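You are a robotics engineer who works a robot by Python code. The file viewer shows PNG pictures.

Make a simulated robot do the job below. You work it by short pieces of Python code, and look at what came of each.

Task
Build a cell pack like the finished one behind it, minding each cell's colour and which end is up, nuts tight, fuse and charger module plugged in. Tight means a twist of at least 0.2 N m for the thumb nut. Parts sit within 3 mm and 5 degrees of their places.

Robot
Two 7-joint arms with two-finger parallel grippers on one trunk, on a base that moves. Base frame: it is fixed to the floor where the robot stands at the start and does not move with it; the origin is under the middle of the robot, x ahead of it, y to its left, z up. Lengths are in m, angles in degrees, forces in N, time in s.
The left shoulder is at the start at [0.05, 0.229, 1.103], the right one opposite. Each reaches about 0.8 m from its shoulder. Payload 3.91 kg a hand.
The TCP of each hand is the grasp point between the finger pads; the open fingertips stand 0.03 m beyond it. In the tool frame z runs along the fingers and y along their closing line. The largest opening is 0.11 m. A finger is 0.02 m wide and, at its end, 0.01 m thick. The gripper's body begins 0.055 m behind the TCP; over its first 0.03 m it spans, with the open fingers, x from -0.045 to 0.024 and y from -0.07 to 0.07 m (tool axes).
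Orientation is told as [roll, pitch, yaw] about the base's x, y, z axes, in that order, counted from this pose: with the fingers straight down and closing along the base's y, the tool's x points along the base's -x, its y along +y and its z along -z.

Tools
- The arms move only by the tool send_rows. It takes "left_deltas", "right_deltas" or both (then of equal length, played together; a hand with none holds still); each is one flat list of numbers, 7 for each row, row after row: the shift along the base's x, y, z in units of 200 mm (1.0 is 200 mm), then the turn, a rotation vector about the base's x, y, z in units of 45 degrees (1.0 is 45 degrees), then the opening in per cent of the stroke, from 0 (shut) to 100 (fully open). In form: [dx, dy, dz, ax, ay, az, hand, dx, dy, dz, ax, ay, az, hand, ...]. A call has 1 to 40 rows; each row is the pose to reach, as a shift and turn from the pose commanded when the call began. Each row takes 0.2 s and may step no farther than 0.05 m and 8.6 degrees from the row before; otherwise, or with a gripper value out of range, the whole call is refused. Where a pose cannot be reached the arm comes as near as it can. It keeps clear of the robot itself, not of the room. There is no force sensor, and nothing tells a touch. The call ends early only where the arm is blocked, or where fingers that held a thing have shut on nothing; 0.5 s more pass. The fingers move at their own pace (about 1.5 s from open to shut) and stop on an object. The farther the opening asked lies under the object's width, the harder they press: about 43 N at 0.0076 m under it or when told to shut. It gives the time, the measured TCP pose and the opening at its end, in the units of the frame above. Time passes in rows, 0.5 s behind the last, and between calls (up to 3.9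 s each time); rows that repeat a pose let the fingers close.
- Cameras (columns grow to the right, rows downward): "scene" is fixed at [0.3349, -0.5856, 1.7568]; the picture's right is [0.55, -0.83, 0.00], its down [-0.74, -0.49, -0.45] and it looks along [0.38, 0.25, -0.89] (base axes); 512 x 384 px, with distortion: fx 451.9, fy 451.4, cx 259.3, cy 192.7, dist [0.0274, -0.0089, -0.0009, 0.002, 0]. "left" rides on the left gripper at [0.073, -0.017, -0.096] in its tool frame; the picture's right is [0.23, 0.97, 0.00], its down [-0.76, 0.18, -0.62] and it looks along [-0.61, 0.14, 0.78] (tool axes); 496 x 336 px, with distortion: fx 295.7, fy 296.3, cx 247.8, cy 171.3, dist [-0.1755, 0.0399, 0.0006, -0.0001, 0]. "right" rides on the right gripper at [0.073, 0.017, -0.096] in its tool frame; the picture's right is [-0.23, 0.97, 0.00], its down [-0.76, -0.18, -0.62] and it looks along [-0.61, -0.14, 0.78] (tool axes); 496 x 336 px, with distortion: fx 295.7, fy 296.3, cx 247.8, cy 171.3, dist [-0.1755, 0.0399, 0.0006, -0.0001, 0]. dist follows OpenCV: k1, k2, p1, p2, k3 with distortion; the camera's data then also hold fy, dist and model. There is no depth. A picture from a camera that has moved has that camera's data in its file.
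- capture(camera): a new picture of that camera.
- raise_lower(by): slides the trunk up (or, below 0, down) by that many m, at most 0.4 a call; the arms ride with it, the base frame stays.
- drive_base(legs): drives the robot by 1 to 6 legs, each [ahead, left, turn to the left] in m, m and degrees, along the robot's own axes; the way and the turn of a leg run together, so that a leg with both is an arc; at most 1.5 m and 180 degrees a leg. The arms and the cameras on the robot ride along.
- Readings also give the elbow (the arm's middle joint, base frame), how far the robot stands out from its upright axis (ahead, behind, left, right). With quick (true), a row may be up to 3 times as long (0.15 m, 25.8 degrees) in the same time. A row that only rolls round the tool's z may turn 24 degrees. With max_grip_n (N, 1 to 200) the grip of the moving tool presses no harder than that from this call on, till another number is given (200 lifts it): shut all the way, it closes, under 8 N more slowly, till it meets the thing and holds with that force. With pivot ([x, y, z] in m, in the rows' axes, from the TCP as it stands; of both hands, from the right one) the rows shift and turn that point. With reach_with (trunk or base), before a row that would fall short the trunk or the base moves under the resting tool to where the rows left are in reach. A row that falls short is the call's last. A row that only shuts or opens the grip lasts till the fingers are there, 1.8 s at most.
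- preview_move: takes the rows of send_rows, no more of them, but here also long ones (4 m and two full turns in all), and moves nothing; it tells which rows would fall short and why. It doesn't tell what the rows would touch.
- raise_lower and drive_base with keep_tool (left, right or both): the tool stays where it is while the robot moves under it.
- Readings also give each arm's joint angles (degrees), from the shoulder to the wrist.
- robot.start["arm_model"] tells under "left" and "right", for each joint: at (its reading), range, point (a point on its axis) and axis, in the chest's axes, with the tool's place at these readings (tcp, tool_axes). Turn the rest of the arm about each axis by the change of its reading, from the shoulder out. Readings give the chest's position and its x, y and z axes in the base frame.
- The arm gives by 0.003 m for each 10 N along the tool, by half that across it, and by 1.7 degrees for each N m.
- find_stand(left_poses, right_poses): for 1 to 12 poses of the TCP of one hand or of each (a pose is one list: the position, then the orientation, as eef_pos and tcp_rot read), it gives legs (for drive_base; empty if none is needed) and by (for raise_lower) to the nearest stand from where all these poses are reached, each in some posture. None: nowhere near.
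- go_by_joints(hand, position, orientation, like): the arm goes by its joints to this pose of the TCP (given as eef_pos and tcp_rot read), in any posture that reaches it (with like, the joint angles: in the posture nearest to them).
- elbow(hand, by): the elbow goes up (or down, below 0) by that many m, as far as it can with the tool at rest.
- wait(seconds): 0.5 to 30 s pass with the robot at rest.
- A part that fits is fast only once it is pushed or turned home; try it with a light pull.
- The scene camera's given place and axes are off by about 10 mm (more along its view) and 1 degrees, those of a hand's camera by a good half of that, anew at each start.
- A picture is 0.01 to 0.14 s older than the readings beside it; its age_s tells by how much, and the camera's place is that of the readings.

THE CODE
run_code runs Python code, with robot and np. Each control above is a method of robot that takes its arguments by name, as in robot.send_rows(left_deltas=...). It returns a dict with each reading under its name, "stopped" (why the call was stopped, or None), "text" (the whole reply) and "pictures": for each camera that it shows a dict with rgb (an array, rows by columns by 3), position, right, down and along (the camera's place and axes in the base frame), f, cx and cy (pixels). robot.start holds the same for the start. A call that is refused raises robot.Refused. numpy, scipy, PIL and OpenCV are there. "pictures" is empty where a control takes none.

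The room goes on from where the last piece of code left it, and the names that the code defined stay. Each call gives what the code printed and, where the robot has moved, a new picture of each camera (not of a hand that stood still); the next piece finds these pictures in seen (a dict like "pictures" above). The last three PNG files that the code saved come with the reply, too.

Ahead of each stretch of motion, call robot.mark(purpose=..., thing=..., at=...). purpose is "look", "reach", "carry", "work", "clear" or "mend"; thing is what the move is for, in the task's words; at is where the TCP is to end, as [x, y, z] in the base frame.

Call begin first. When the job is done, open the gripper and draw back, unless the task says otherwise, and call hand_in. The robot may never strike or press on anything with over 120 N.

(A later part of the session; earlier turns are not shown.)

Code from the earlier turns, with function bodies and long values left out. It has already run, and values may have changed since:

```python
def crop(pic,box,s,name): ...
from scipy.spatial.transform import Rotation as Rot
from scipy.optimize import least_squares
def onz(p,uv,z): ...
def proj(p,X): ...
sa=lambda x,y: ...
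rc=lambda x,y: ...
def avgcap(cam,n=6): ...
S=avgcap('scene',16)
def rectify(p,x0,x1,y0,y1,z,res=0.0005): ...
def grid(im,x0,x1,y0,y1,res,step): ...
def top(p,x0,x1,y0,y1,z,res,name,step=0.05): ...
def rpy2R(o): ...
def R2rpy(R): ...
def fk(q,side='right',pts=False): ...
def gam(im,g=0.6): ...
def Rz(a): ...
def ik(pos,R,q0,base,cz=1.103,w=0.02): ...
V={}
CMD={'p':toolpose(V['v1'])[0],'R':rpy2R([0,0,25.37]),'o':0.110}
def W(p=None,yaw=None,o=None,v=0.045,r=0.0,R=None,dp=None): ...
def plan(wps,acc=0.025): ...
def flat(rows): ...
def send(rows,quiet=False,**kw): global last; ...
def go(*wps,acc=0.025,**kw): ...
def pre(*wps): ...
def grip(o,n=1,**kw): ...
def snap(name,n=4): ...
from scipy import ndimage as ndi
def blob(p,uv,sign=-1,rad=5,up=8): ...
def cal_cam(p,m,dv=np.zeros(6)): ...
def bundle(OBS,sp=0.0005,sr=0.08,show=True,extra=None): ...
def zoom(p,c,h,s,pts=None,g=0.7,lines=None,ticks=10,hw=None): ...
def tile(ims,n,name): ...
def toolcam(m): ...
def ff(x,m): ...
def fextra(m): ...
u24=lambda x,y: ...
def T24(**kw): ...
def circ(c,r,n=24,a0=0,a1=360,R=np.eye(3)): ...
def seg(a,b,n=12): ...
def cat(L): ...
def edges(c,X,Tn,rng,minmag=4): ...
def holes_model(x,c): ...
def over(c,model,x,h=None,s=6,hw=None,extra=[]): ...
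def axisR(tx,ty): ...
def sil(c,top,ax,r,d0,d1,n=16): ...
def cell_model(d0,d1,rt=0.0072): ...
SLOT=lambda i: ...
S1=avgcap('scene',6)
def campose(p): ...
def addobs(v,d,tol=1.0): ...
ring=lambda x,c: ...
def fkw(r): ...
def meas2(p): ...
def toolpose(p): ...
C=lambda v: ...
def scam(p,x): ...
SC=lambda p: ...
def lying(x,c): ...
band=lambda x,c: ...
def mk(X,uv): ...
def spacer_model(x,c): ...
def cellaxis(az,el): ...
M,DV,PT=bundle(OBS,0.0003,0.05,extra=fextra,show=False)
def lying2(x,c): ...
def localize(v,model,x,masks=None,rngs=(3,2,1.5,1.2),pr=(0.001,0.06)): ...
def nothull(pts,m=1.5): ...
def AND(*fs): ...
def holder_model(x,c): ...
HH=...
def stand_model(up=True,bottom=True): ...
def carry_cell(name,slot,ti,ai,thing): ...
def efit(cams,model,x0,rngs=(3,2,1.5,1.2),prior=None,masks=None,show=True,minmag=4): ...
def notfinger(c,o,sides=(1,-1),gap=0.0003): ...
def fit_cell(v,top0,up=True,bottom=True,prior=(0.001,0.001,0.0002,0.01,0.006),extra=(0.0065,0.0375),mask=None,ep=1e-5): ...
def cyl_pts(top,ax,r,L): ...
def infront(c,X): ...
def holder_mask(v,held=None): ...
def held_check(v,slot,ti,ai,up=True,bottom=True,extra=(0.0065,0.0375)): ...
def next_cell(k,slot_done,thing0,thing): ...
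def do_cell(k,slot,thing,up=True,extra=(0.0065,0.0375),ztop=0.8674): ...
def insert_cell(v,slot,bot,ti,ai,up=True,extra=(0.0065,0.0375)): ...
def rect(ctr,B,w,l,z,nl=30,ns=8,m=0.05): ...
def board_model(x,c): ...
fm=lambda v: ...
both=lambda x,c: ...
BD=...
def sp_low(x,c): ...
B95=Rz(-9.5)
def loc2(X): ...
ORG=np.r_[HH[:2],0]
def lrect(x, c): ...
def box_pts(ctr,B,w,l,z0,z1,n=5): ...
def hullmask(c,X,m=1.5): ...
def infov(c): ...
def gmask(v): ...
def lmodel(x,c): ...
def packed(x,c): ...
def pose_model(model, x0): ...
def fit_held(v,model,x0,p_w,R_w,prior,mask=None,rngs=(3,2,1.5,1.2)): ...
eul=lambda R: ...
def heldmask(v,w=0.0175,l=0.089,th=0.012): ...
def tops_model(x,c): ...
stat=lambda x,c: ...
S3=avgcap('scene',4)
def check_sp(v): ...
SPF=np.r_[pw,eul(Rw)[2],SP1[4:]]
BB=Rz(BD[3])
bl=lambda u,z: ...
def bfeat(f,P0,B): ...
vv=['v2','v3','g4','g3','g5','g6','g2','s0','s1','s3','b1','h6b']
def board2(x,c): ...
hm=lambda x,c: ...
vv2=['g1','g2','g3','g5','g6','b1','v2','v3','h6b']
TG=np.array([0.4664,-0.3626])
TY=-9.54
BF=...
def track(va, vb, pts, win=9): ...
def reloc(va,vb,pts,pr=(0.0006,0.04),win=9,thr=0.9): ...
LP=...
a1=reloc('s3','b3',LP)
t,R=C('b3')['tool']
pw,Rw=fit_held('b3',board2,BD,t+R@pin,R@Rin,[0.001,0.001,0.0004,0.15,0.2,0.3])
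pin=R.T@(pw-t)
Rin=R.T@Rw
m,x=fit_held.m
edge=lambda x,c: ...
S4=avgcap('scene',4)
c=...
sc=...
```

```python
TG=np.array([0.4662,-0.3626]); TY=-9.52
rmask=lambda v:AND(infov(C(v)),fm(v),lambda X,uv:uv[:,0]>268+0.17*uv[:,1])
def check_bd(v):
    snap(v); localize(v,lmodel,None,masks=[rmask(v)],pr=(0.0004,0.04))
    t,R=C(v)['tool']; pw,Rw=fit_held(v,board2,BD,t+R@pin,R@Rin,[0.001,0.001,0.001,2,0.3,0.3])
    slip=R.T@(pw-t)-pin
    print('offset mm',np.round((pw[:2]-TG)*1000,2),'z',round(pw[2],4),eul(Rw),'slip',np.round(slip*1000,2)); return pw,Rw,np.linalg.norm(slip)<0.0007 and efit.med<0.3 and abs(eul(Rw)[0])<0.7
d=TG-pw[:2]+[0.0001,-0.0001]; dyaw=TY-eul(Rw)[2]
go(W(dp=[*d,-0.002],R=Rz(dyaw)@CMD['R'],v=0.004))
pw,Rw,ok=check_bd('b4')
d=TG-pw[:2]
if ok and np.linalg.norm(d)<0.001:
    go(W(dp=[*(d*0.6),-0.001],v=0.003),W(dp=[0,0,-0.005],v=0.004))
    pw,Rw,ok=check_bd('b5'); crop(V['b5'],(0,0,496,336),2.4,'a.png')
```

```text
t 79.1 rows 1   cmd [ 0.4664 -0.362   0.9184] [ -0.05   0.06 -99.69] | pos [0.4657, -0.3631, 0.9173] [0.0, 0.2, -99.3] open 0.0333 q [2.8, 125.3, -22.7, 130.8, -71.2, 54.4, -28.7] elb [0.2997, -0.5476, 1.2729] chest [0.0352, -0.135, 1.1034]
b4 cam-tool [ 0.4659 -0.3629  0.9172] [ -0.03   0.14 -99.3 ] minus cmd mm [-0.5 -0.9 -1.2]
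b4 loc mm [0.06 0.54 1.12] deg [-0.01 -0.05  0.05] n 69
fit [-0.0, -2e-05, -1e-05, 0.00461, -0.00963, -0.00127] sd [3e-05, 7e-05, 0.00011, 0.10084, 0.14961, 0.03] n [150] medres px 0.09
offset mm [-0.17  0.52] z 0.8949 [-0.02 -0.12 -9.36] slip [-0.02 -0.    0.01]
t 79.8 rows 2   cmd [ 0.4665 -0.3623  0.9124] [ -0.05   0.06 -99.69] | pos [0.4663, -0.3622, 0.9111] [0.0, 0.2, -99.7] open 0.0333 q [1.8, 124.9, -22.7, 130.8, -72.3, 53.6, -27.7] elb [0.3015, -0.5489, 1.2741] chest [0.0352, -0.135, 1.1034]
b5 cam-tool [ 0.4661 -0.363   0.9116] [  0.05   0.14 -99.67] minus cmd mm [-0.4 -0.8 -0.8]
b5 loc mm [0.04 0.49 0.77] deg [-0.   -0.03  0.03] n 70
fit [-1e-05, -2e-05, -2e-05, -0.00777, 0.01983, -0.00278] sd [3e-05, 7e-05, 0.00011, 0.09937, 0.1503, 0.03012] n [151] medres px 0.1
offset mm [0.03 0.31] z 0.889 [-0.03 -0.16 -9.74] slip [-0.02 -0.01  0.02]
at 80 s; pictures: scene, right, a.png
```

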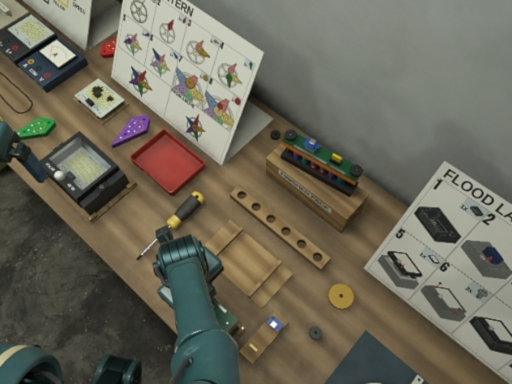

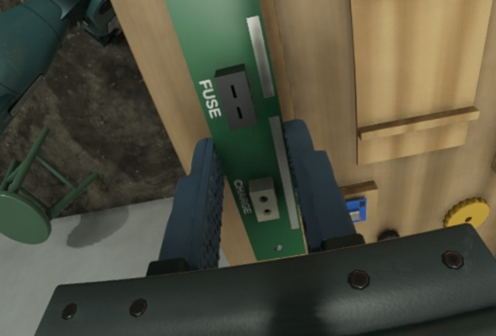

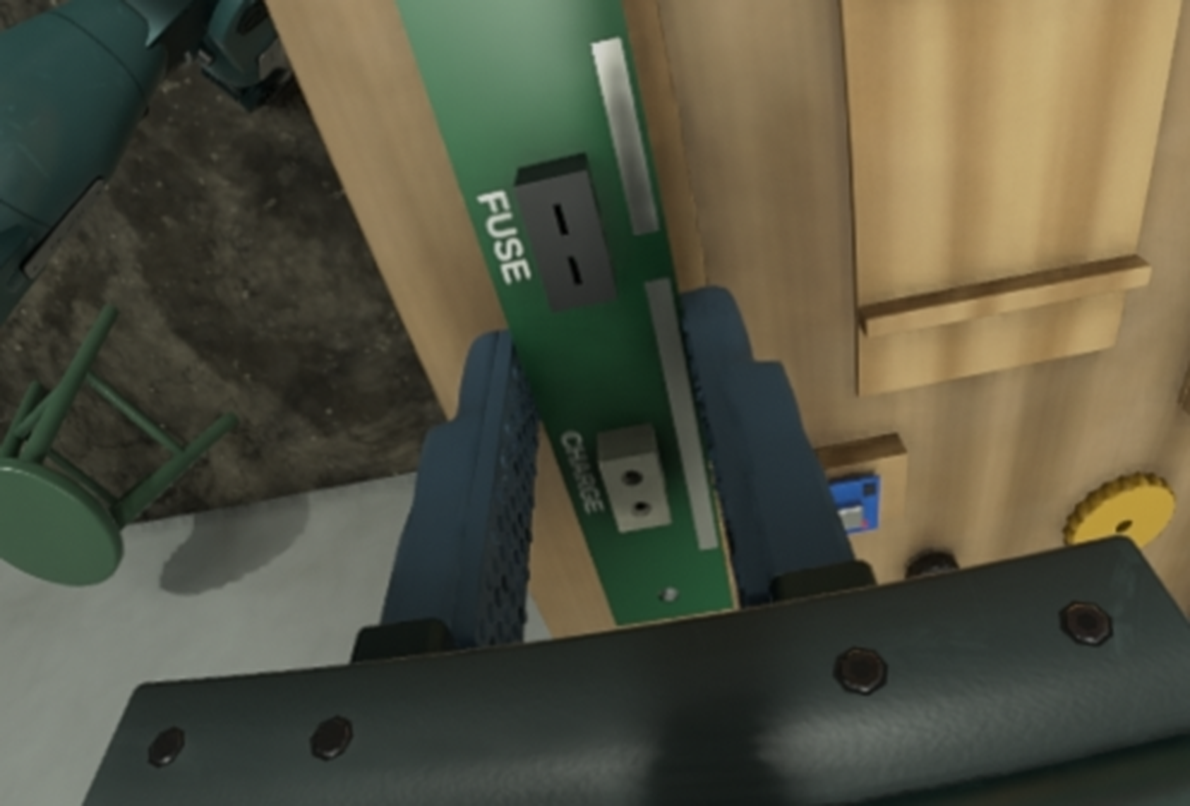

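```python
go(W(dp=[0,-0.0002,0.8813-pw[2]],R=Rz(0.1)@CMD['R'],v=0.004))
pw,Rw,ok=check_bd('b6')
if ok and pw[2]<0.8835:
    robot.mark(purpose='clear',thing='green circuit board',at=(CMD['p']+[0,0,0.04]).tolist())
    grip(0.046,quiet=True); p=snap('b7'); localize('b7',lmodel,None,masks=[rmask('b7')],pr=(0.0004,0.04))
    pw,Rw=fit_held('b7',board2,BD,np.r_[TG,0.8768],Rz(TY),[0.001,0.001,0.002,1,1,0.3],rngs=(4,3,2,1.5,1.2)); print(pw,eul(Rw))
    crop(p,(0,0,496,336),2.4,'a.png')
# nut size and place
def nut_model(x,c):
    top=x[:3]; a=np.array([0,0,1.]); v=c['position']-top; v[2]=0; v/=np.linalg.norm(v); Rv=np.stack([v,np.cross(a,v),a],1)
    return cat([circ(top,x[3],20,100,260,Rv),circ(top-a*x[4],x[3],20,-80,80,Rv),circ(top,x[5],12)])
vv=['v1','v2','h6b','m1','m2','m3','g6','m4']
N1=efit([C(v) for v in vv],nut_model,[*PT['nut1'],0.0125,0.012,0.002])
tile([over(C(v),nut_model,N1,s=7) for v in('m1','m2','h6b','g6','m4','v2')],3,'b.png')
```

```text
t 80.5 rows 2   cmd [ 0.4665 -0.3625  0.9047] [ -0.05   0.06 -99.59] | pos [0.4662, -0.3633, 0.9048] [0.0, 0.1, -99.7] open 0.0333 q [0.5, 124.2, -22.6, 130.8, -73.7, 52.9, -26.7] elb [0.3068, -0.5489, 1.2716] chest [0.0351, -0.135, 1.1034]
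b6 cam-tool [ 0.4659 -0.3631  0.9047] [ -0.     0.1  -99.71] minus cmd mm [-0.5 -0.6  0. ]
b6 loc mm [0.1  0.31 0.57] deg [-0.   -0.02  0.03] n 61
fit [-1e-05, -1e-05, 0.0, 0.01779, 0.00317, -0.0117] sd [3e-05, 7e-05, 0.00011, 0.10061, 0.14984, 0.02971] n [152] medres px 0.1
offset mm [-0.07  0.1 ] z 0.8819 [-0.05 -0.11 -9.8 ] slip [-0.01 -0.01 -0.  ]
b7 cam-tool [ 0.4659 -0.3628  0.9032] [ -0.     0.1  -99.71] minus cmd mm [-0.6 -0.3 -1.6]
b7 loc mm [ 0.27 -0.3   0.88] deg [-0.02 -0.02  0.  ] n 64
fit [-0.00036, 8e-05, 0.00039, 0.04932, 0.05008, 0.09629] sd [3e-05, 7e-05, 0.00011, 0.09283, 0.17457, 0.02827] n [160] medres px 0.09
[ 0.4658 -0.3625  0.8772] [ 0.04  0.06 -9.42]
fit [0.54432, -0.58617, 0.81264, 0.0121, 0.00974, 0.00251] sd [3e-05, 7e-05, 7e-05, 5e-05, 0.00013, 5e-05] n [52, 52, 47, 52, 44, 48, 49, 46] medres px 0.21
at 81 s; pictures: scene, right, a.png, b.png
```

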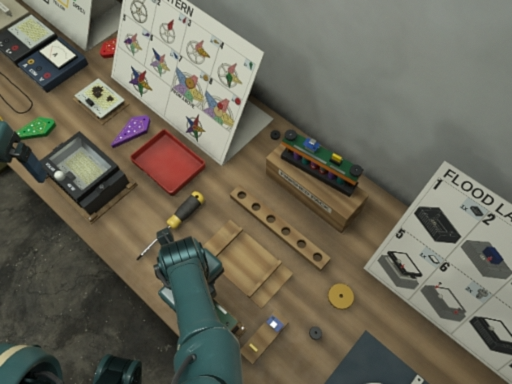

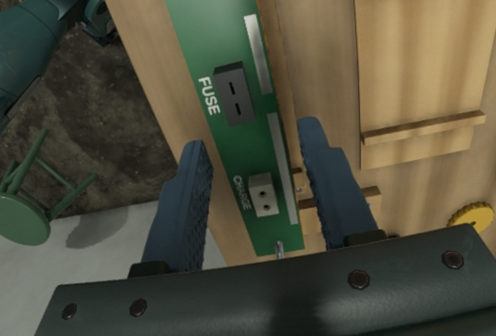

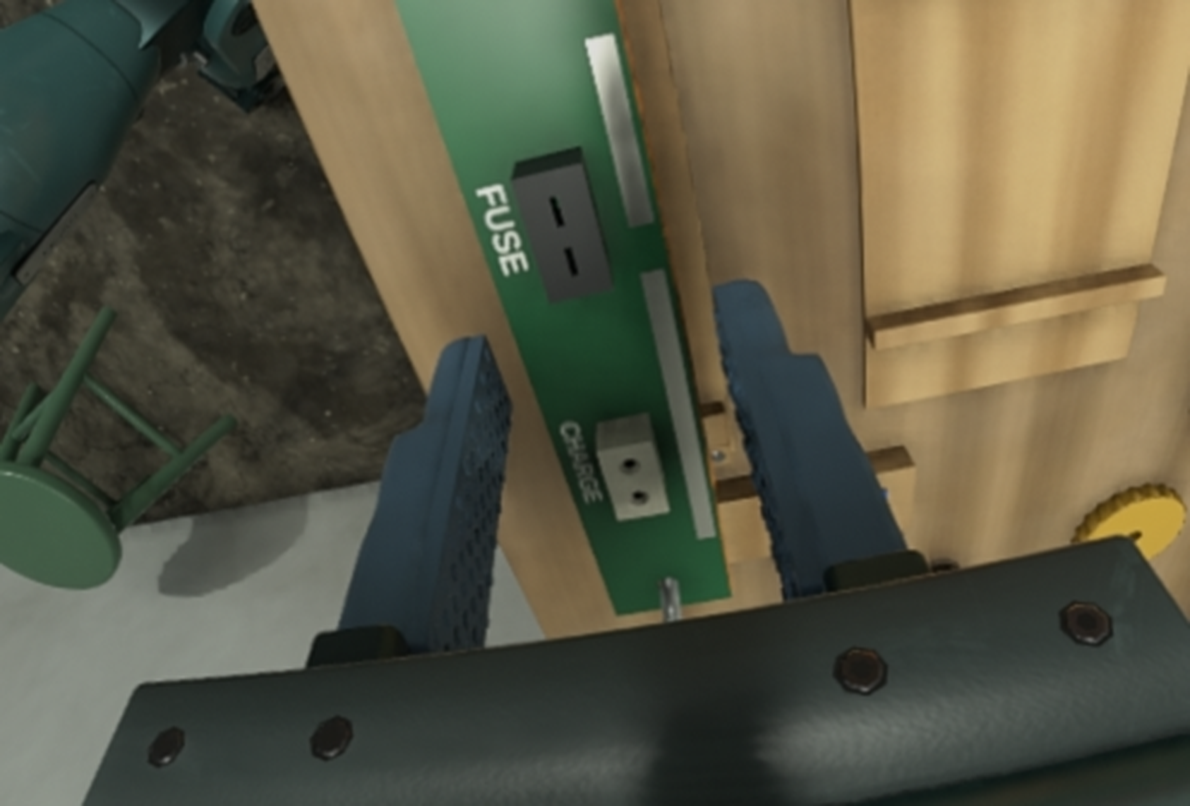

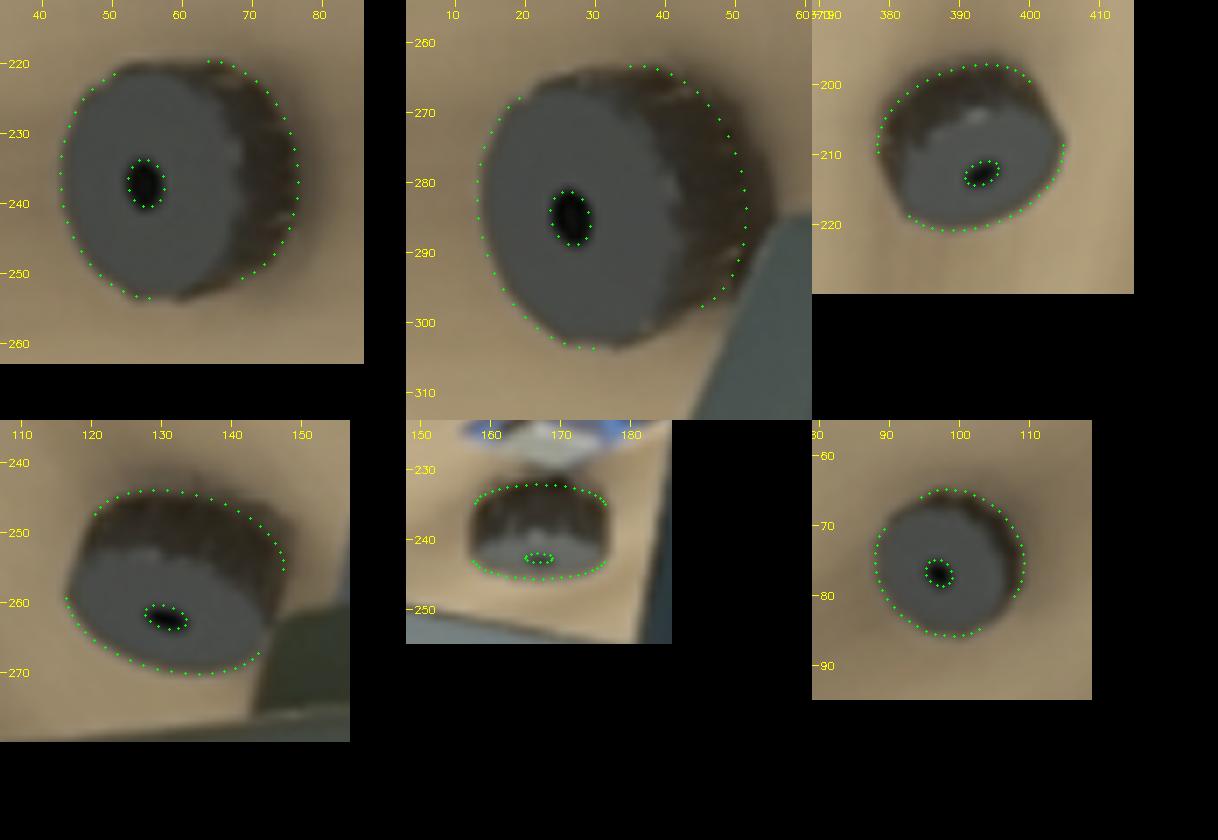

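```python
BP=np.r_[pw,eul(Rw)[2],BD[4:]]
G=np.r_[N1[:2],0.8345]-np.array([-0.0003,-0.0007,-0.0008])
w=[W([*CMD['p'][:2],0.925],v=0.03),W([*CMD['p'][:2],0.95],r=0.025),W([*G[:2],0.93],-22,o=0.04,r=0.05),W(G,v=0.03)]
if 'every row' in pre(*w)['text']:
    robot.mark(purpose='reach',thing='thumb nut',at=[*N1[:2],0.834])
    go(*w,acc=0.02); p=snap('n1'); crop(p,(0,0,496,336),2.4,'a.png')
    def fit_nut(v,top,prior=(0.002,0.002,0.001),mask=None):
        c=C(v); mk=notfinger(None,V[v]['r']['right_opening'],(1,),0.001)
        if mask: mk=AND(mk,mask)
        x=efit([c],nut_model,[*top,*N1[3:]],prior=[*prior,1e-4,0.001,2e-4],masks=[mk],rngs=(4,3,2,1.5,1.2),minmag=3); t,R=c['tool']; ti=R.T@(x[:3]-t); print('  nut top in hand mm',np.round(ti*1000,2)); return x,ti
    x,ni=fit_nut('n1',N1[:3],(0.002,0.002,0.0004)); tile([over(C('n1'),nut_model,x,s=8)],1,'b.png')
```

```text
every row is in reach
t 84.5 rows 15   cmd [ 0.5446 -0.5855  0.8353] [ -0.   0. -22.] | pos [0.5426, -0.5872, 0.8331] [0.0, 0.4, -21.8] open 0.0401 q [27.1, 107.3, -61.2, 89.9, -71.6, 58.7, -150.7] elb [0.2863, -0.6024, 1.1761] chest [0.0353, -0.1342, 1.1031]
n1 cam-tool [ 0.5427 -0.587   0.8325] [ -0.01   0.41 -21.87] minus cmd mm [-2.  -1.5 -2.8]
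fit [0.54357, -0.58635, 0.81264, 0.01209, 0.01017, 0.00273] sd [0.00024, 0.00016, 0.00038, 7e-05, 0.0003, 6e-05] n [48] medres px 0.28
  nut top in hand mm [-0.74  0.94 19.9 ]
at 85 s; pictures: scene, right, a.png, b.png
```

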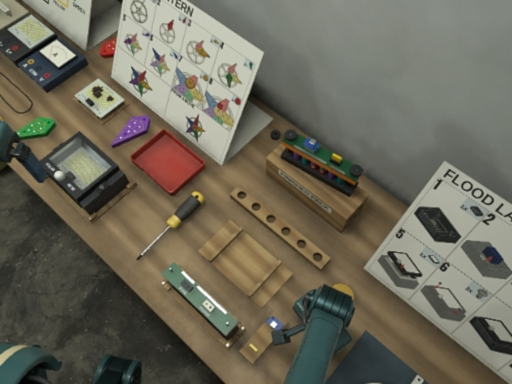

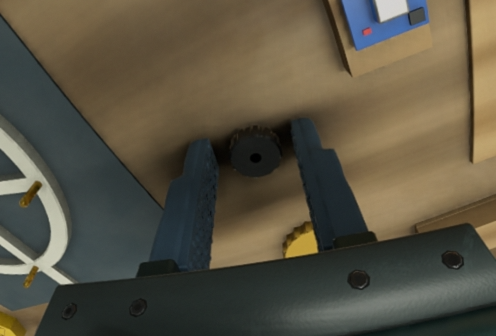

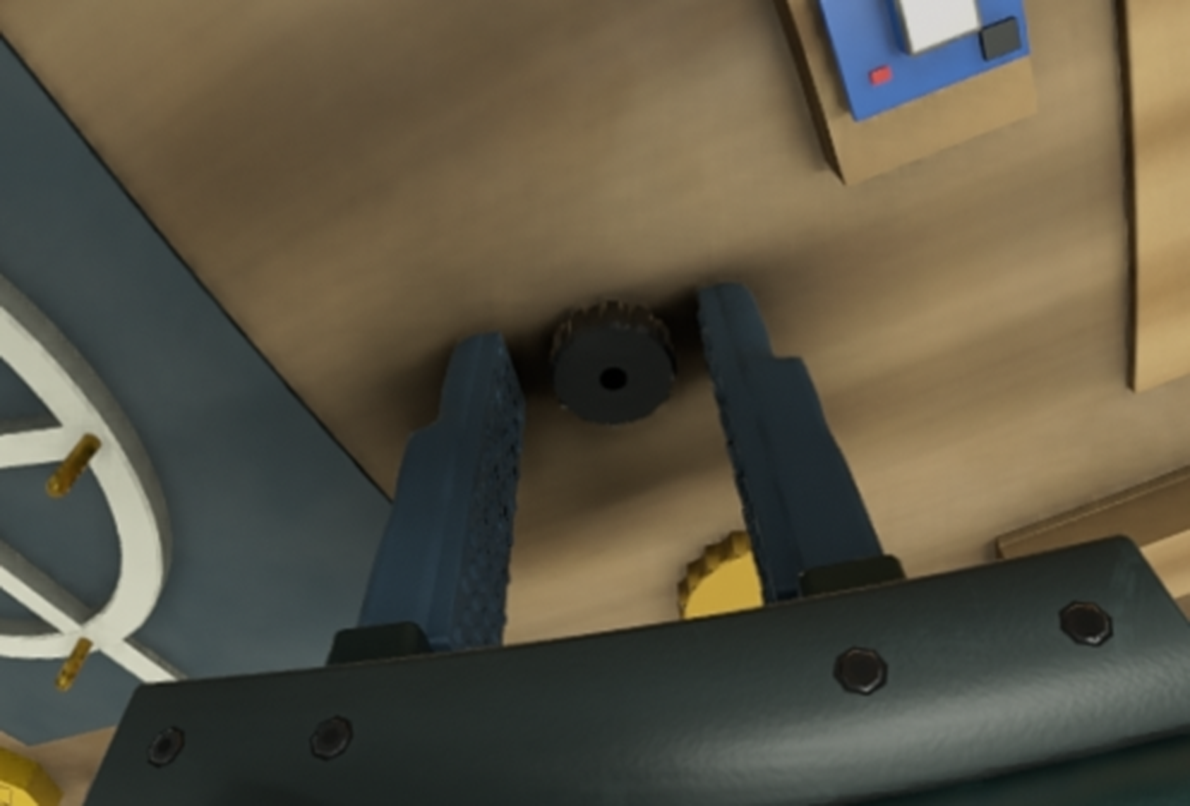

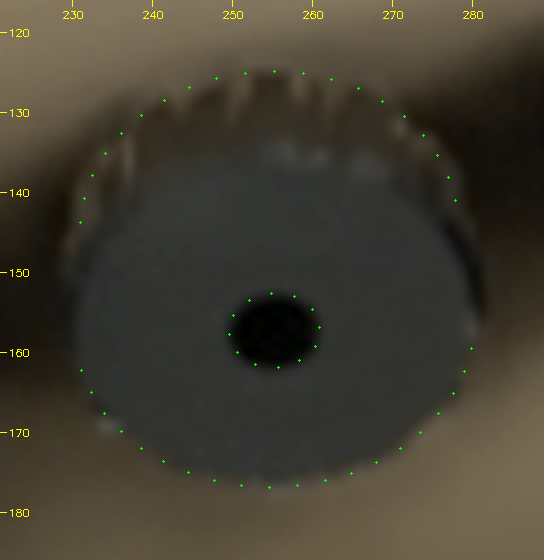

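```python
localize('n1',lmodel,None,masks=[AND(infov(C('n1')),fm('n1'))],pr=(0.0004,0.04))
print(proj(C('n1'),PT['led'])-u24(880,75),proj(C('n1'),PT['chip'])-u24(1001,38))
x,ni=fit_nut('n1',N1[:3],(0.002,0.002,0.0002)); t,R=C('n1')['tool']; d=x[:3]-t; d[2]=0.0003
send(np.array([np.r_[CMD['p']+d,0,0,0,0.034],np.r_[CMD['p']+d,0,0,0,0.0]]),max_grip_n=22)
snap('n2'); localize('n2',lmodel,None,masks=[AND(infov(C('n2')),fm('n2'))],pr=(0.0004,0.04)); x,ni=fit_nut('n2',x[:3],(0.002,0.002,0.0002))
STUD=lambda s:np.r_[(np.r_[0.4660,-0.3626,0]+B95@[0,s*0.078,0])[:2],0.889]
print(STUD(-1),STUD(1))
if 0.021<last['right_opening']<0.026:
    RP=rpy2R([0,0,14]); hov=STUD(-1)+[0,0,0.012+0.008]-RP@ni-np.array([-0.0005,-0.0005,-0.001])
    w=[W(dp=[0,0,0.015],v=0.02),W([*CMD['p'][:2],0.945],v=0.04,r=0.07),W([*hov[:2],0.945],R=RP,v=0.04,r=0.015),W(hov,v=0.02)]
    if 'every row' in pre(*w)['text']:
        robot.mark(purpose='carry',thing='thumb nut',at=[*hov[:2],0.92])
        go(*w,acc=0.015); p=snap('n3'); crop(p,(0,0,496,336),2.4,'a.png')
```

```text
n1 loc mm [ 0.59  0.38 -0.12] deg [-0.01  0.01 -0.02] n 36
[0.0784 0.6668] [-1.0319 -0.257 ]
fit [0.54408, -0.58593, 0.81264, 0.01209, 0.01013, 0.00273] sd [0.00014, 0.0001, 0.0002, 6e-05, 0.0003, 6e-05] n [48] medres px 0.3
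  nut top in hand mm [-0.65  0.96 19.78]
t 85.6 rows 2   cmd [ 0.5454 -0.5848  0.8356] [ -0.   0. -22.] | pos [0.5424, -0.5866, 0.8352] [0.3, 0.1, -21.8] open 0.0251 q [27.3, 107.5, -61.3, 90.1, -71.3, 58.4, -150.8] elb [0.2846, -0.6039, 1.1782] chest [0.0351, -0.134, 1.1031]
n2 cam-tool [ 0.5431 -0.5862  0.8342] [  0.31   0.12 -21.87] minus cmd mm [-2.3 -1.4 -1.4]
n2 loc mm [0.88 0.04 0.01] deg [-0.01  0.01 -0.03] n 36
fit [0.5443, -0.58605, 0.81263, 0.01205, 0.01022, 0.00276] sd [0.00014, 0.0001, 0.0002, 6e-05, 0.0003, 6e-05] n [47] medres px 0.27
  nut top in hand mm [-0.26  0.12 21.61]
[ 0.4531 -0.4395  0.889 ] [ 0.4789 -0.2857  0.889 ]
every row is in reach
t 88.0 rows 10   cmd [ 0.4534 -0.4392  0.9316] [-0.  0. 14.] | pos [0.4525, -0.4398, 0.9297] [-0.1, 0.1, 14.1] open 0.0251 q [34.2, 122.9, -50.0, 128.8, -74.6, 65.8, -155.8] elb [0.2246, -0.5917, 1.2407] chest [0.0352, -0.1342, 1.1031]
n3 cam-tool [ 0.453  -0.4402  0.9291] [-0.17  0.19 14.11] minus cmd mm [-0.4 -0.9 -2.5]
at 88 s; pictures: scene, right, a.png
```

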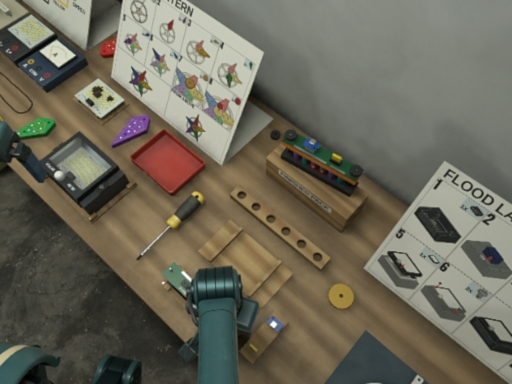

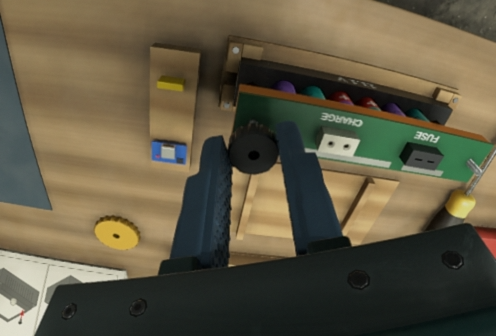

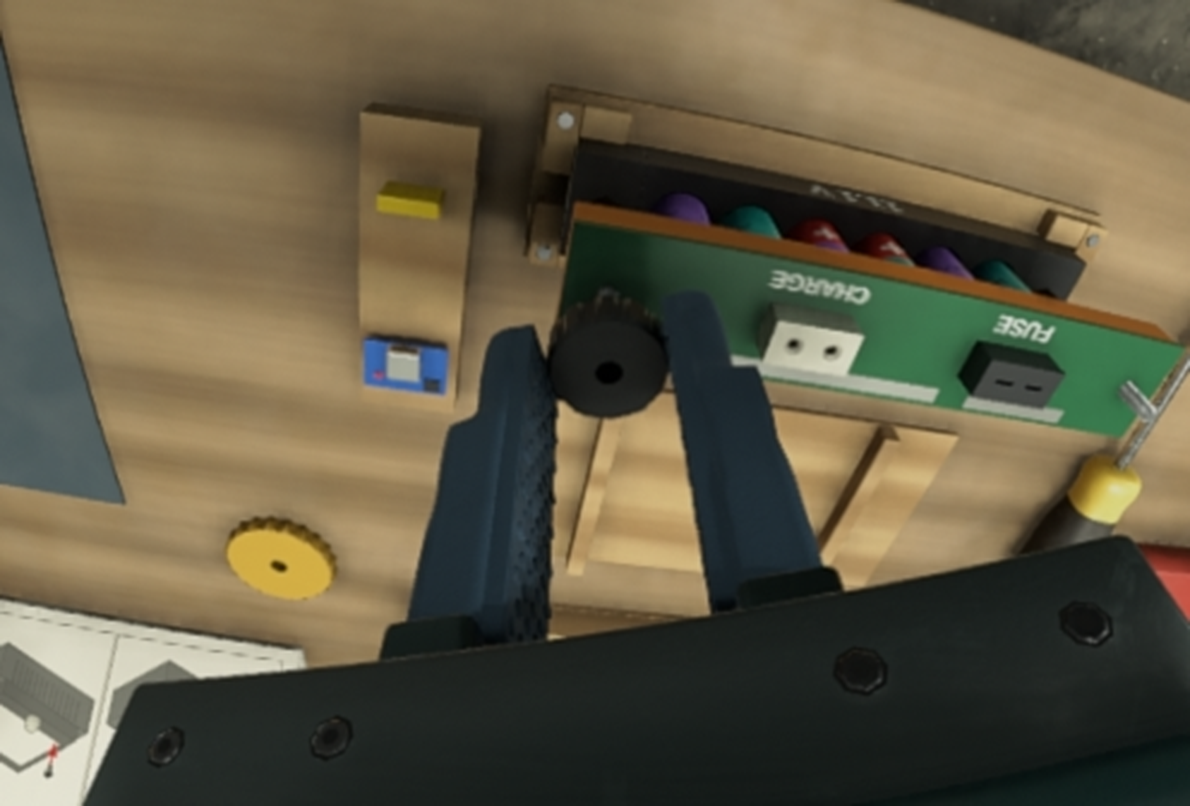

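```python
def packmask(v):
    c=cal_cam(V[v],M); return hullmask(c,box_pts(BP[:3],B95,0.0175,0.0895,0.012,-0.072,19))
def nutmask(v,top):
    c=cal_cam(V[v],M); return hullmask(c,cyl_pts(top,np.array([0,0,1.]),0.0135,0.012))
def loc_pack(v,extra=None,show=True):
    c=cal_cam(V[v],M); nb=len(board2(BP,c)[0]); pm=packmask(v)
    def mk(X,uv):
        m=pm(X,uv); m[:nb]=True; m[:24]=False; return m
    ms=[infov(c),fm(v),mk]+([extra] if extra else [])
    localize(v,lambda x,c:cat([board2(BP,c),lmodel(None,c)]),None,masks=[AND(*ms)],pr=(0.0005,0.04),rngs=(4,3,2,1.5,1.2))
t,R=C('n3')['tool']; nm=nutmask('n3',t+R@ni)
localize('n3',lmodel,None,masks=[AND(infov(C('n3')),fm('n3'),packmask('n3'),nm)],pr=(0.0004,0.04))
pw,Rw=fit_held('n3',board2,BD,BP[:3],Rz(BP[3]),[0.001,0.001,0.001,0.1,0.1,0.3],mask=AND(nm,fm('n3'))); print(pw,eul(Rw),BP[:4])
BP[:3]=(BP[:3]+pw)/2; BP[3]=(BP[3]+eul(Rw)[2])/2
c=C('n3'); t,R=c['tool']; x,ni2=fit_nut('n3',t+R@ni,(0.001,0.001,0.0002))
stud=lambda x,c:cat(sil(c,np.r_[x[:2],0.889],np.array([0,0,1.]),x[2],0.002,0.010,10))
xs=efit([c],stud,[*STUD(1)[:2],0.0022],prior=[0.0005,0.0005,0.001]); print('left stud shift',(xs[:2]-STUD(1)[:2])*1000)
hole=pw+Rw@[0,-0.078,0]; print('hole',hole,'stud',STUD(-1),'nut',x[:3])
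tile([zoom(c,(255,140),40,8,[proj(c,nut_model(x,c)[0]),proj(c,circ(hole,0.0022)[0])]),zoom(c,(470,165),25,8,[proj(c,stud(xs,c)[0]),proj(c,circ(np.r_[xs[:2],0.889],0.0015,8)[0])])],2,'b.png')
tg=(hole[:2]+STUD(-1)[:2])/2; d=tg-x[:2]; print('d',d*1000)
if np.linalg.norm(d)<0.002:
    go(W(dp=[*d,-0.003],v=0.004),W(dp=[0,0,(0.8865+0.012)-x[2]+0.003],v=0.004))
    snap('n4'); t,R=C('n4')['tool']; loc_pack('n4',nutmask('n4',t+R@ni)); t,R=C('n4')['tool']; x,ni2=fit_nut('n4',t+R@ni,(0.0003,0.0003,0.001)); print('off',(x[:2]-tg)*1000,'top',x[2],'tool-cmd',(t-CMD['p'])*1000)
    crop(V['n4'],(100,0,400,260),3,'a.png')
```

```text
n3 loc mm [ 0.48 -0.08  0.37] deg [ 0.03 -0.03  0.01] n 106
fit [0.00037, -0.00011, -0.00089, 0.01187, 0.01285, 0.00405] sd [0.0001, 9e-05, 0.00015, 0.06893, 0.0889, 0.05302] n [144] medres px 0.11
[ 0.4662 -0.3626  0.8763] [ 0.01  0.01 -9.42] [ 0.4658 -0.3625  0.8772 -9.42  ]
fit [0.45368, -0.44016, 0.90781, 0.01202, 0.01032, 0.00272] sd [0.00016, 6e-05, 0.0002, 6e-05, 0.00029, 6e-05] n [46] medres px 0.2
  nut top in hand mm [-0.28  0.08 21.63]
fit [0.4784, -0.28535, 0.00175] sd [0.00028, 0.00042, 5e-05] n [20] medres px 0.06
left stud shift [-0.4737  0.3184]
hole [ 0.4535 -0.4396  0.8763] stud [ 0.4531 -0.4395  0.889 ] nut [ 0.4537 -0.4402  0.9078]
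d [-0.3877  0.6014]
t 88.9 rows 3   cmd [ 0.453  -0.4386  0.9223] [-0.  0. 14.] | pos [0.4525, -0.4402, 0.9206] [-0.2, 0.1, 14.0] open 0.0251 q [33.6, 122.2, -50.9, 129.1, -76.0, 64.5, -154.8] elb [0.2314, -0.5962, 1.2385] chest [0.0352, -0.1341, 1.1031]
n4 cam-tool [ 0.4526 -0.4392  0.9208] [-0.18  0.12 13.99] minus cmd mm [-0.4 -0.6 -1.5]
n4 loc mm [0.05 0.4  0.53] deg [-0.   -0.02  0.01] n 227
fit [0.45288, -0.43874, 0.89967, 0.01205, 0.01024, 0.00273] sd [0.00026, 6e-05, 0.00037, 7e-05, 0.00028, 6e-05] n [48] medres px 0.2
  nut top in hand mm [-0.3   0.11 21.64]
off [-0.4083  0.819 ] top 0.899665285451211 tool-cmd [-0.369  -0.2271 -0.9886]
at 89 s; pictures: scene, right, b.png, a.png
```

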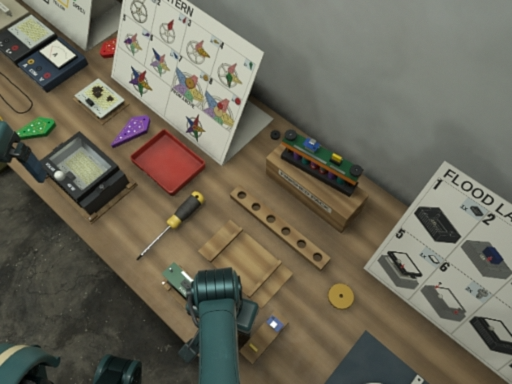

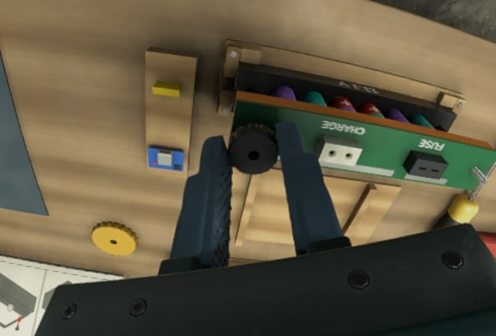

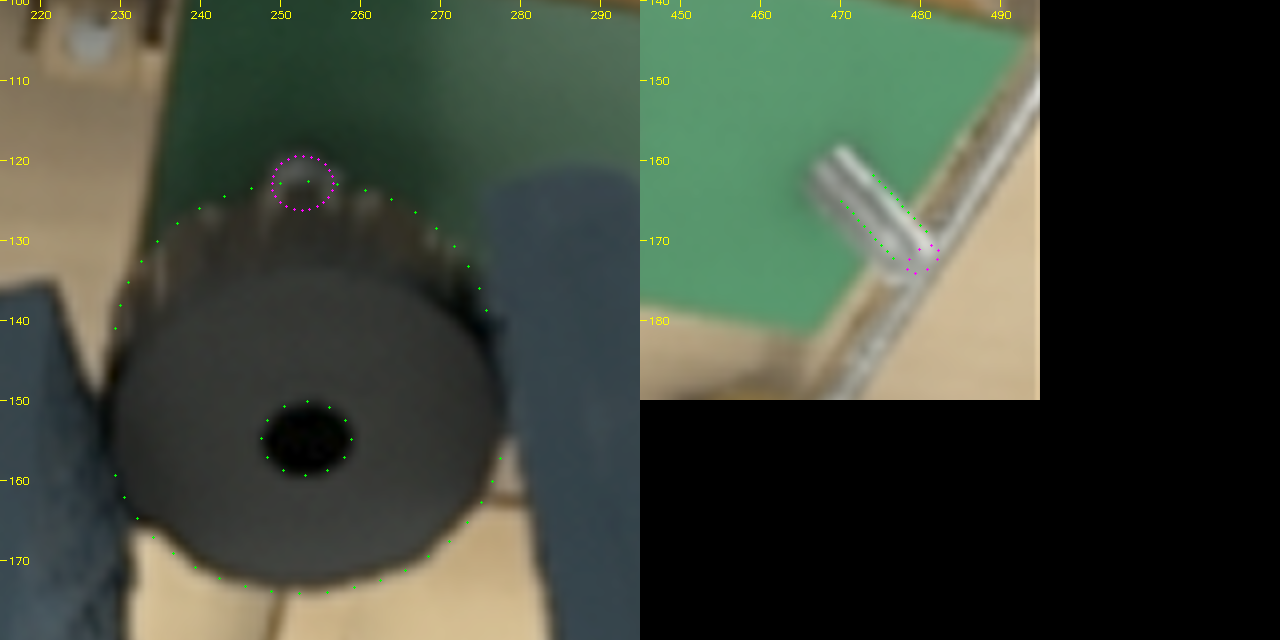

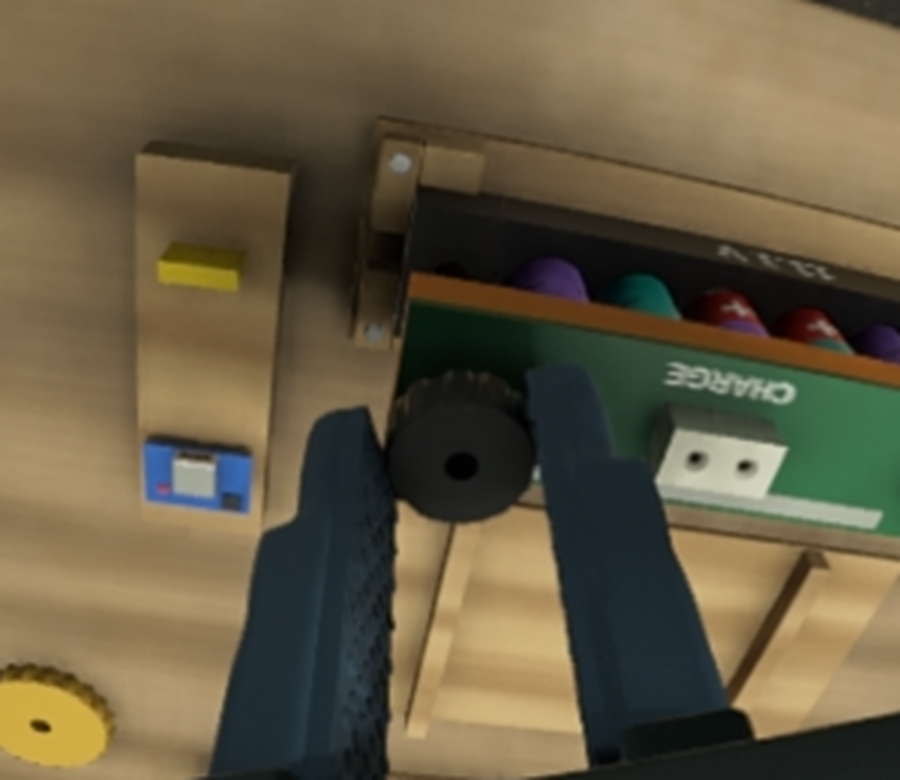

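```python
def check_nut(v,tg,pic=True):
    snap(v); t,R=C(v)['tool']; loc_pack(v,nutmask(v,t+R@ni)); t,R=C(v)['tool']; x,ni2=fit_nut(v,t+R@ni,(0.0003,0.0003,0.001))
    print('>> off',np.round((x[:2]-tg)*1000,2),'top',round(x[2],4),'tool-cmd',np.round((t-CMD['p'])*1000,2),'yaw lag',np.round(Rot.from_matrix(R@CMD['R'].T).as_rotvec(degrees=True),2))
    if pic: crop(V[v],(0,0,496,336),2.4,'a.png')
    return x,ni2
go(W(dp=[0.0003,-0.0006,-0.003],v=0.002))
x,ni2=check_nut('n5',tg)
```

```text
t 89.7 rows 2   cmd [ 0.4533 -0.4392  0.9193] [-0.  0. 14.] | pos [0.4521, -0.44, 0.9189] [-0.1, 0.0, 14.0] open 0.0251 q [33.6, 122.1, -51.5, 129.1, -76.3, 64.0, -154.9] elb [0.2314, -0.5962, 1.2385] chest [0.0352, -0.134, 1.1031]
n5 cam-tool [ 0.4523 -0.4396  0.9185] [-0.1   0.08 14.01] minus cmd mm [-1.  -0.4 -0.8]
n5 loc mm [ 0.13 -0.21  0.13] deg [-0.02  0.    0.01] n 219
fit [0.45263, -0.43976, 0.89707, 0.01209, 0.01018, 0.00272] sd [0.00026, 6e-05, 0.00037, 7e-05, 0.00028, 6e-05] n [48] medres px 0.27
  nut top in hand mm [-0.25  0.07 21.57]
>> off [-0.66 -0.2 ] top 0.8971 tool-cmd [-0.89 -0.63 -0.65] yaw lag [-0.14  0.06  0.01]
at 90 s; pictures: scene, a.png
```

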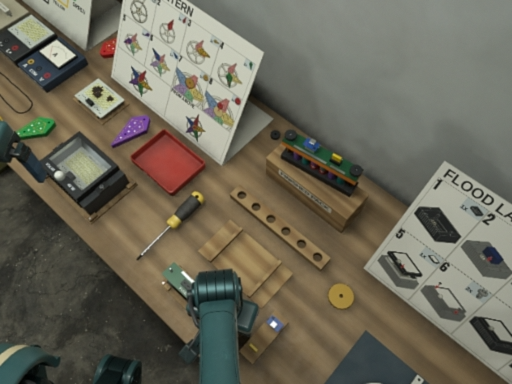

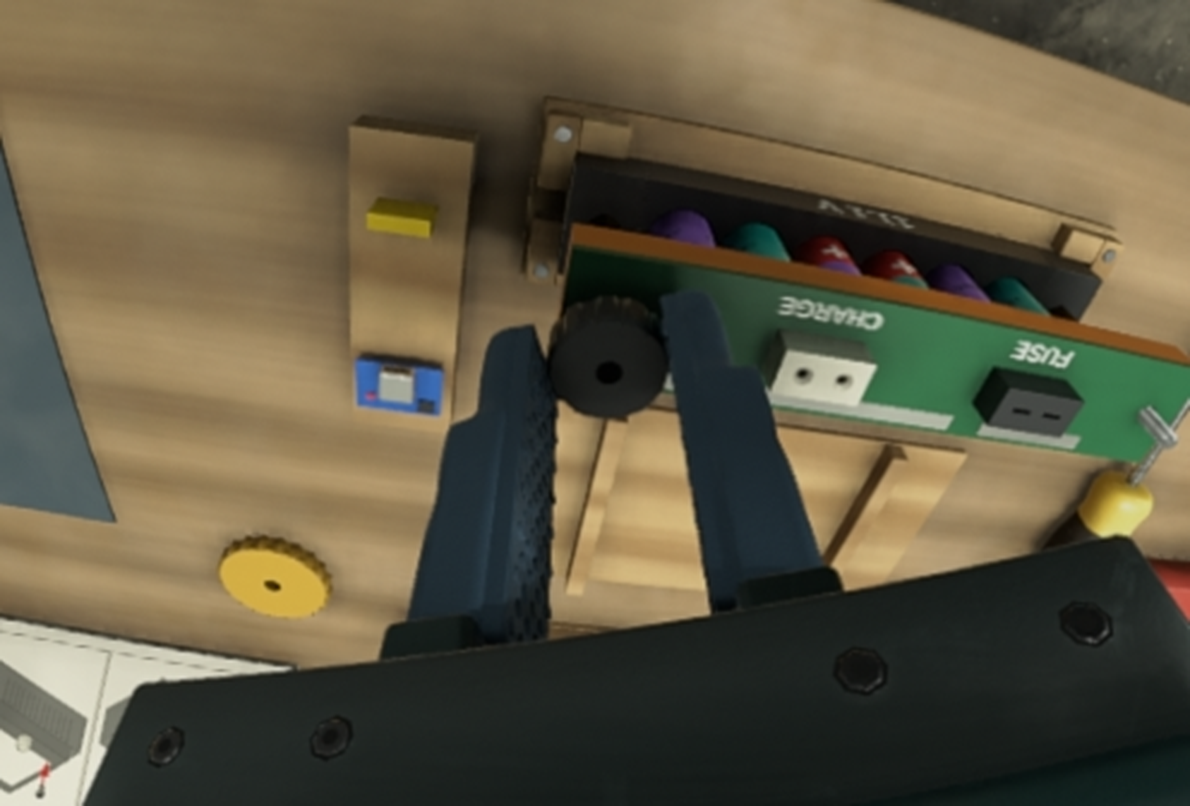

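```python
go(W(dp=[0.0003,0,-0.004],v=0.002))
x,ni2=check_nut('n6',tg,pic=False)
tile([over(C(v),nut_model,np.r_[C(v)['tool'][0]+C(v)['tool'][1]@ni,N1[3:]],s=7) for v in('n5','n6')],2,'b.png')
```

```text
t 90.4 rows 2   cmd [ 0.4536 -0.4392  0.9153] [-0.  0. 14.] | pos [0.4534, -0.4411, 0.9144] [0.0, 0.2, 14.0] open 0.0251 q [33.2, 121.5, -51.7, 128.8, -76.8, 63.8, -154.8] elb [0.2333, -0.5969, 1.2323] chest [0.0349, -0.1339, 1.1031]
n6 cam-tool [ 0.4529 -0.4399  0.9143] [ 0.    0.29 14.05] minus cmd mm [-0.7 -0.7 -1. ]
n6 loc mm [0.11 0.52 0.87] deg [-0.04 -0.09  0.04] n 220
fit [0.45315, -0.43924, 0.89346, 0.01212, 0.00992, 0.00274] sd [0.00026, 6e-05, 0.00038, 7e-05, 0.00029, 7e-05] n [49] medres px 0.3
  nut top in hand mm [-0.2   0.12 21.75]
>> off [-0.14  0.32] top 0.8935 tool-cmd [-0.55 -0.15 -0.08] yaw lag [-0.11  0.2   0.09]
at 90 s; pictures: scene, right, b.png
```

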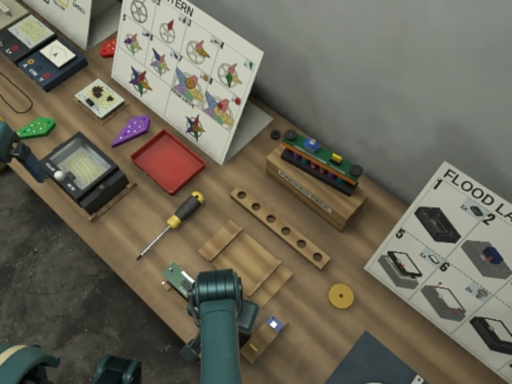

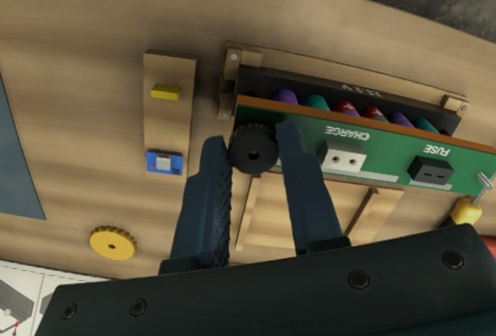

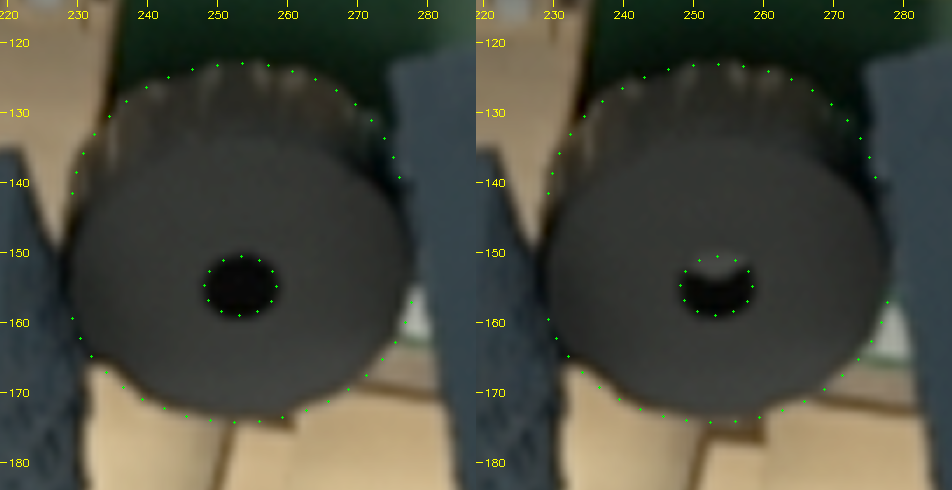

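```python
def turn_rows(ang,dz=0.0,dxy=(0,0),step=22.0,o=None,first=True):
    o=CMD['o'] if o is None else o; p=CMD['p']+[*dxy,dz]; rows=[]
    if dz or any(dxy): rows.append(np.r_[p,0,0,0,o])
    n=int(np.ceil(abs(ang)/step))+(1 if abs(ang)>2*step else 0); wts=np.ones(n)
    if n>2: wts[0]=wts[-1]=0.5
    for a in np.cumsum(wts)/wts.sum()*ang: rows.append(np.r_[p,0,0,a,o])
    return np.array(rows)
robot.mark(purpose='work',thing='thumb nut',at=[*tg,0.9105])
r=send(turn_rows(-110,-0.003))
x,ni2=check_nut('n7',tg)
def nutzoom(vs): tile([zoom(V[v],(254,150),32,7,g=0.5) for v in vs],3,'b.png')
nutzoom(['n6','n7'])
```

```text
t 92.2 rows 7   cmd [ 0.4536 -0.4392  0.9123] [ -0.  -0. -96.] | pos [0.4533, -0.4379, 0.9143] [0.1, 0.5, -95.6] open 0.0248 q [22.9, 126.6, -47.3, 128.9, -72.0, 55.3, -47.9] elb [0.239, -0.5744, 1.2693] chest [0.0348, -0.1331, 1.1044]
n7 cam-tool [ 0.4525 -0.4378  0.9149] [  0.18   0.4  -95.5 ] minus cmd mm [-1.1  1.4  2.6]
n7 loc mm [ 0.98 -0.46  0.28] deg [-0.03 -0.03  0.04] n 128
fit [0.45368, -0.43839, 0.8934, 0.01206, 0.00984, 0.00269] sd [9e-05, 0.00026, 0.00038, 7e-05, 0.00032, 7e-05] n [47] medres px 0.25
  nut top in hand mm [-0.27  0.1  21.8 ]
>> off [0.39 1.17] top 0.8934 tool-cmd [-0.1   0.96  2.9 ] yaw lag [ 0.36 -0.25  0.54]
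at 92 s; pictures: scene, right, a.png, b.png
```

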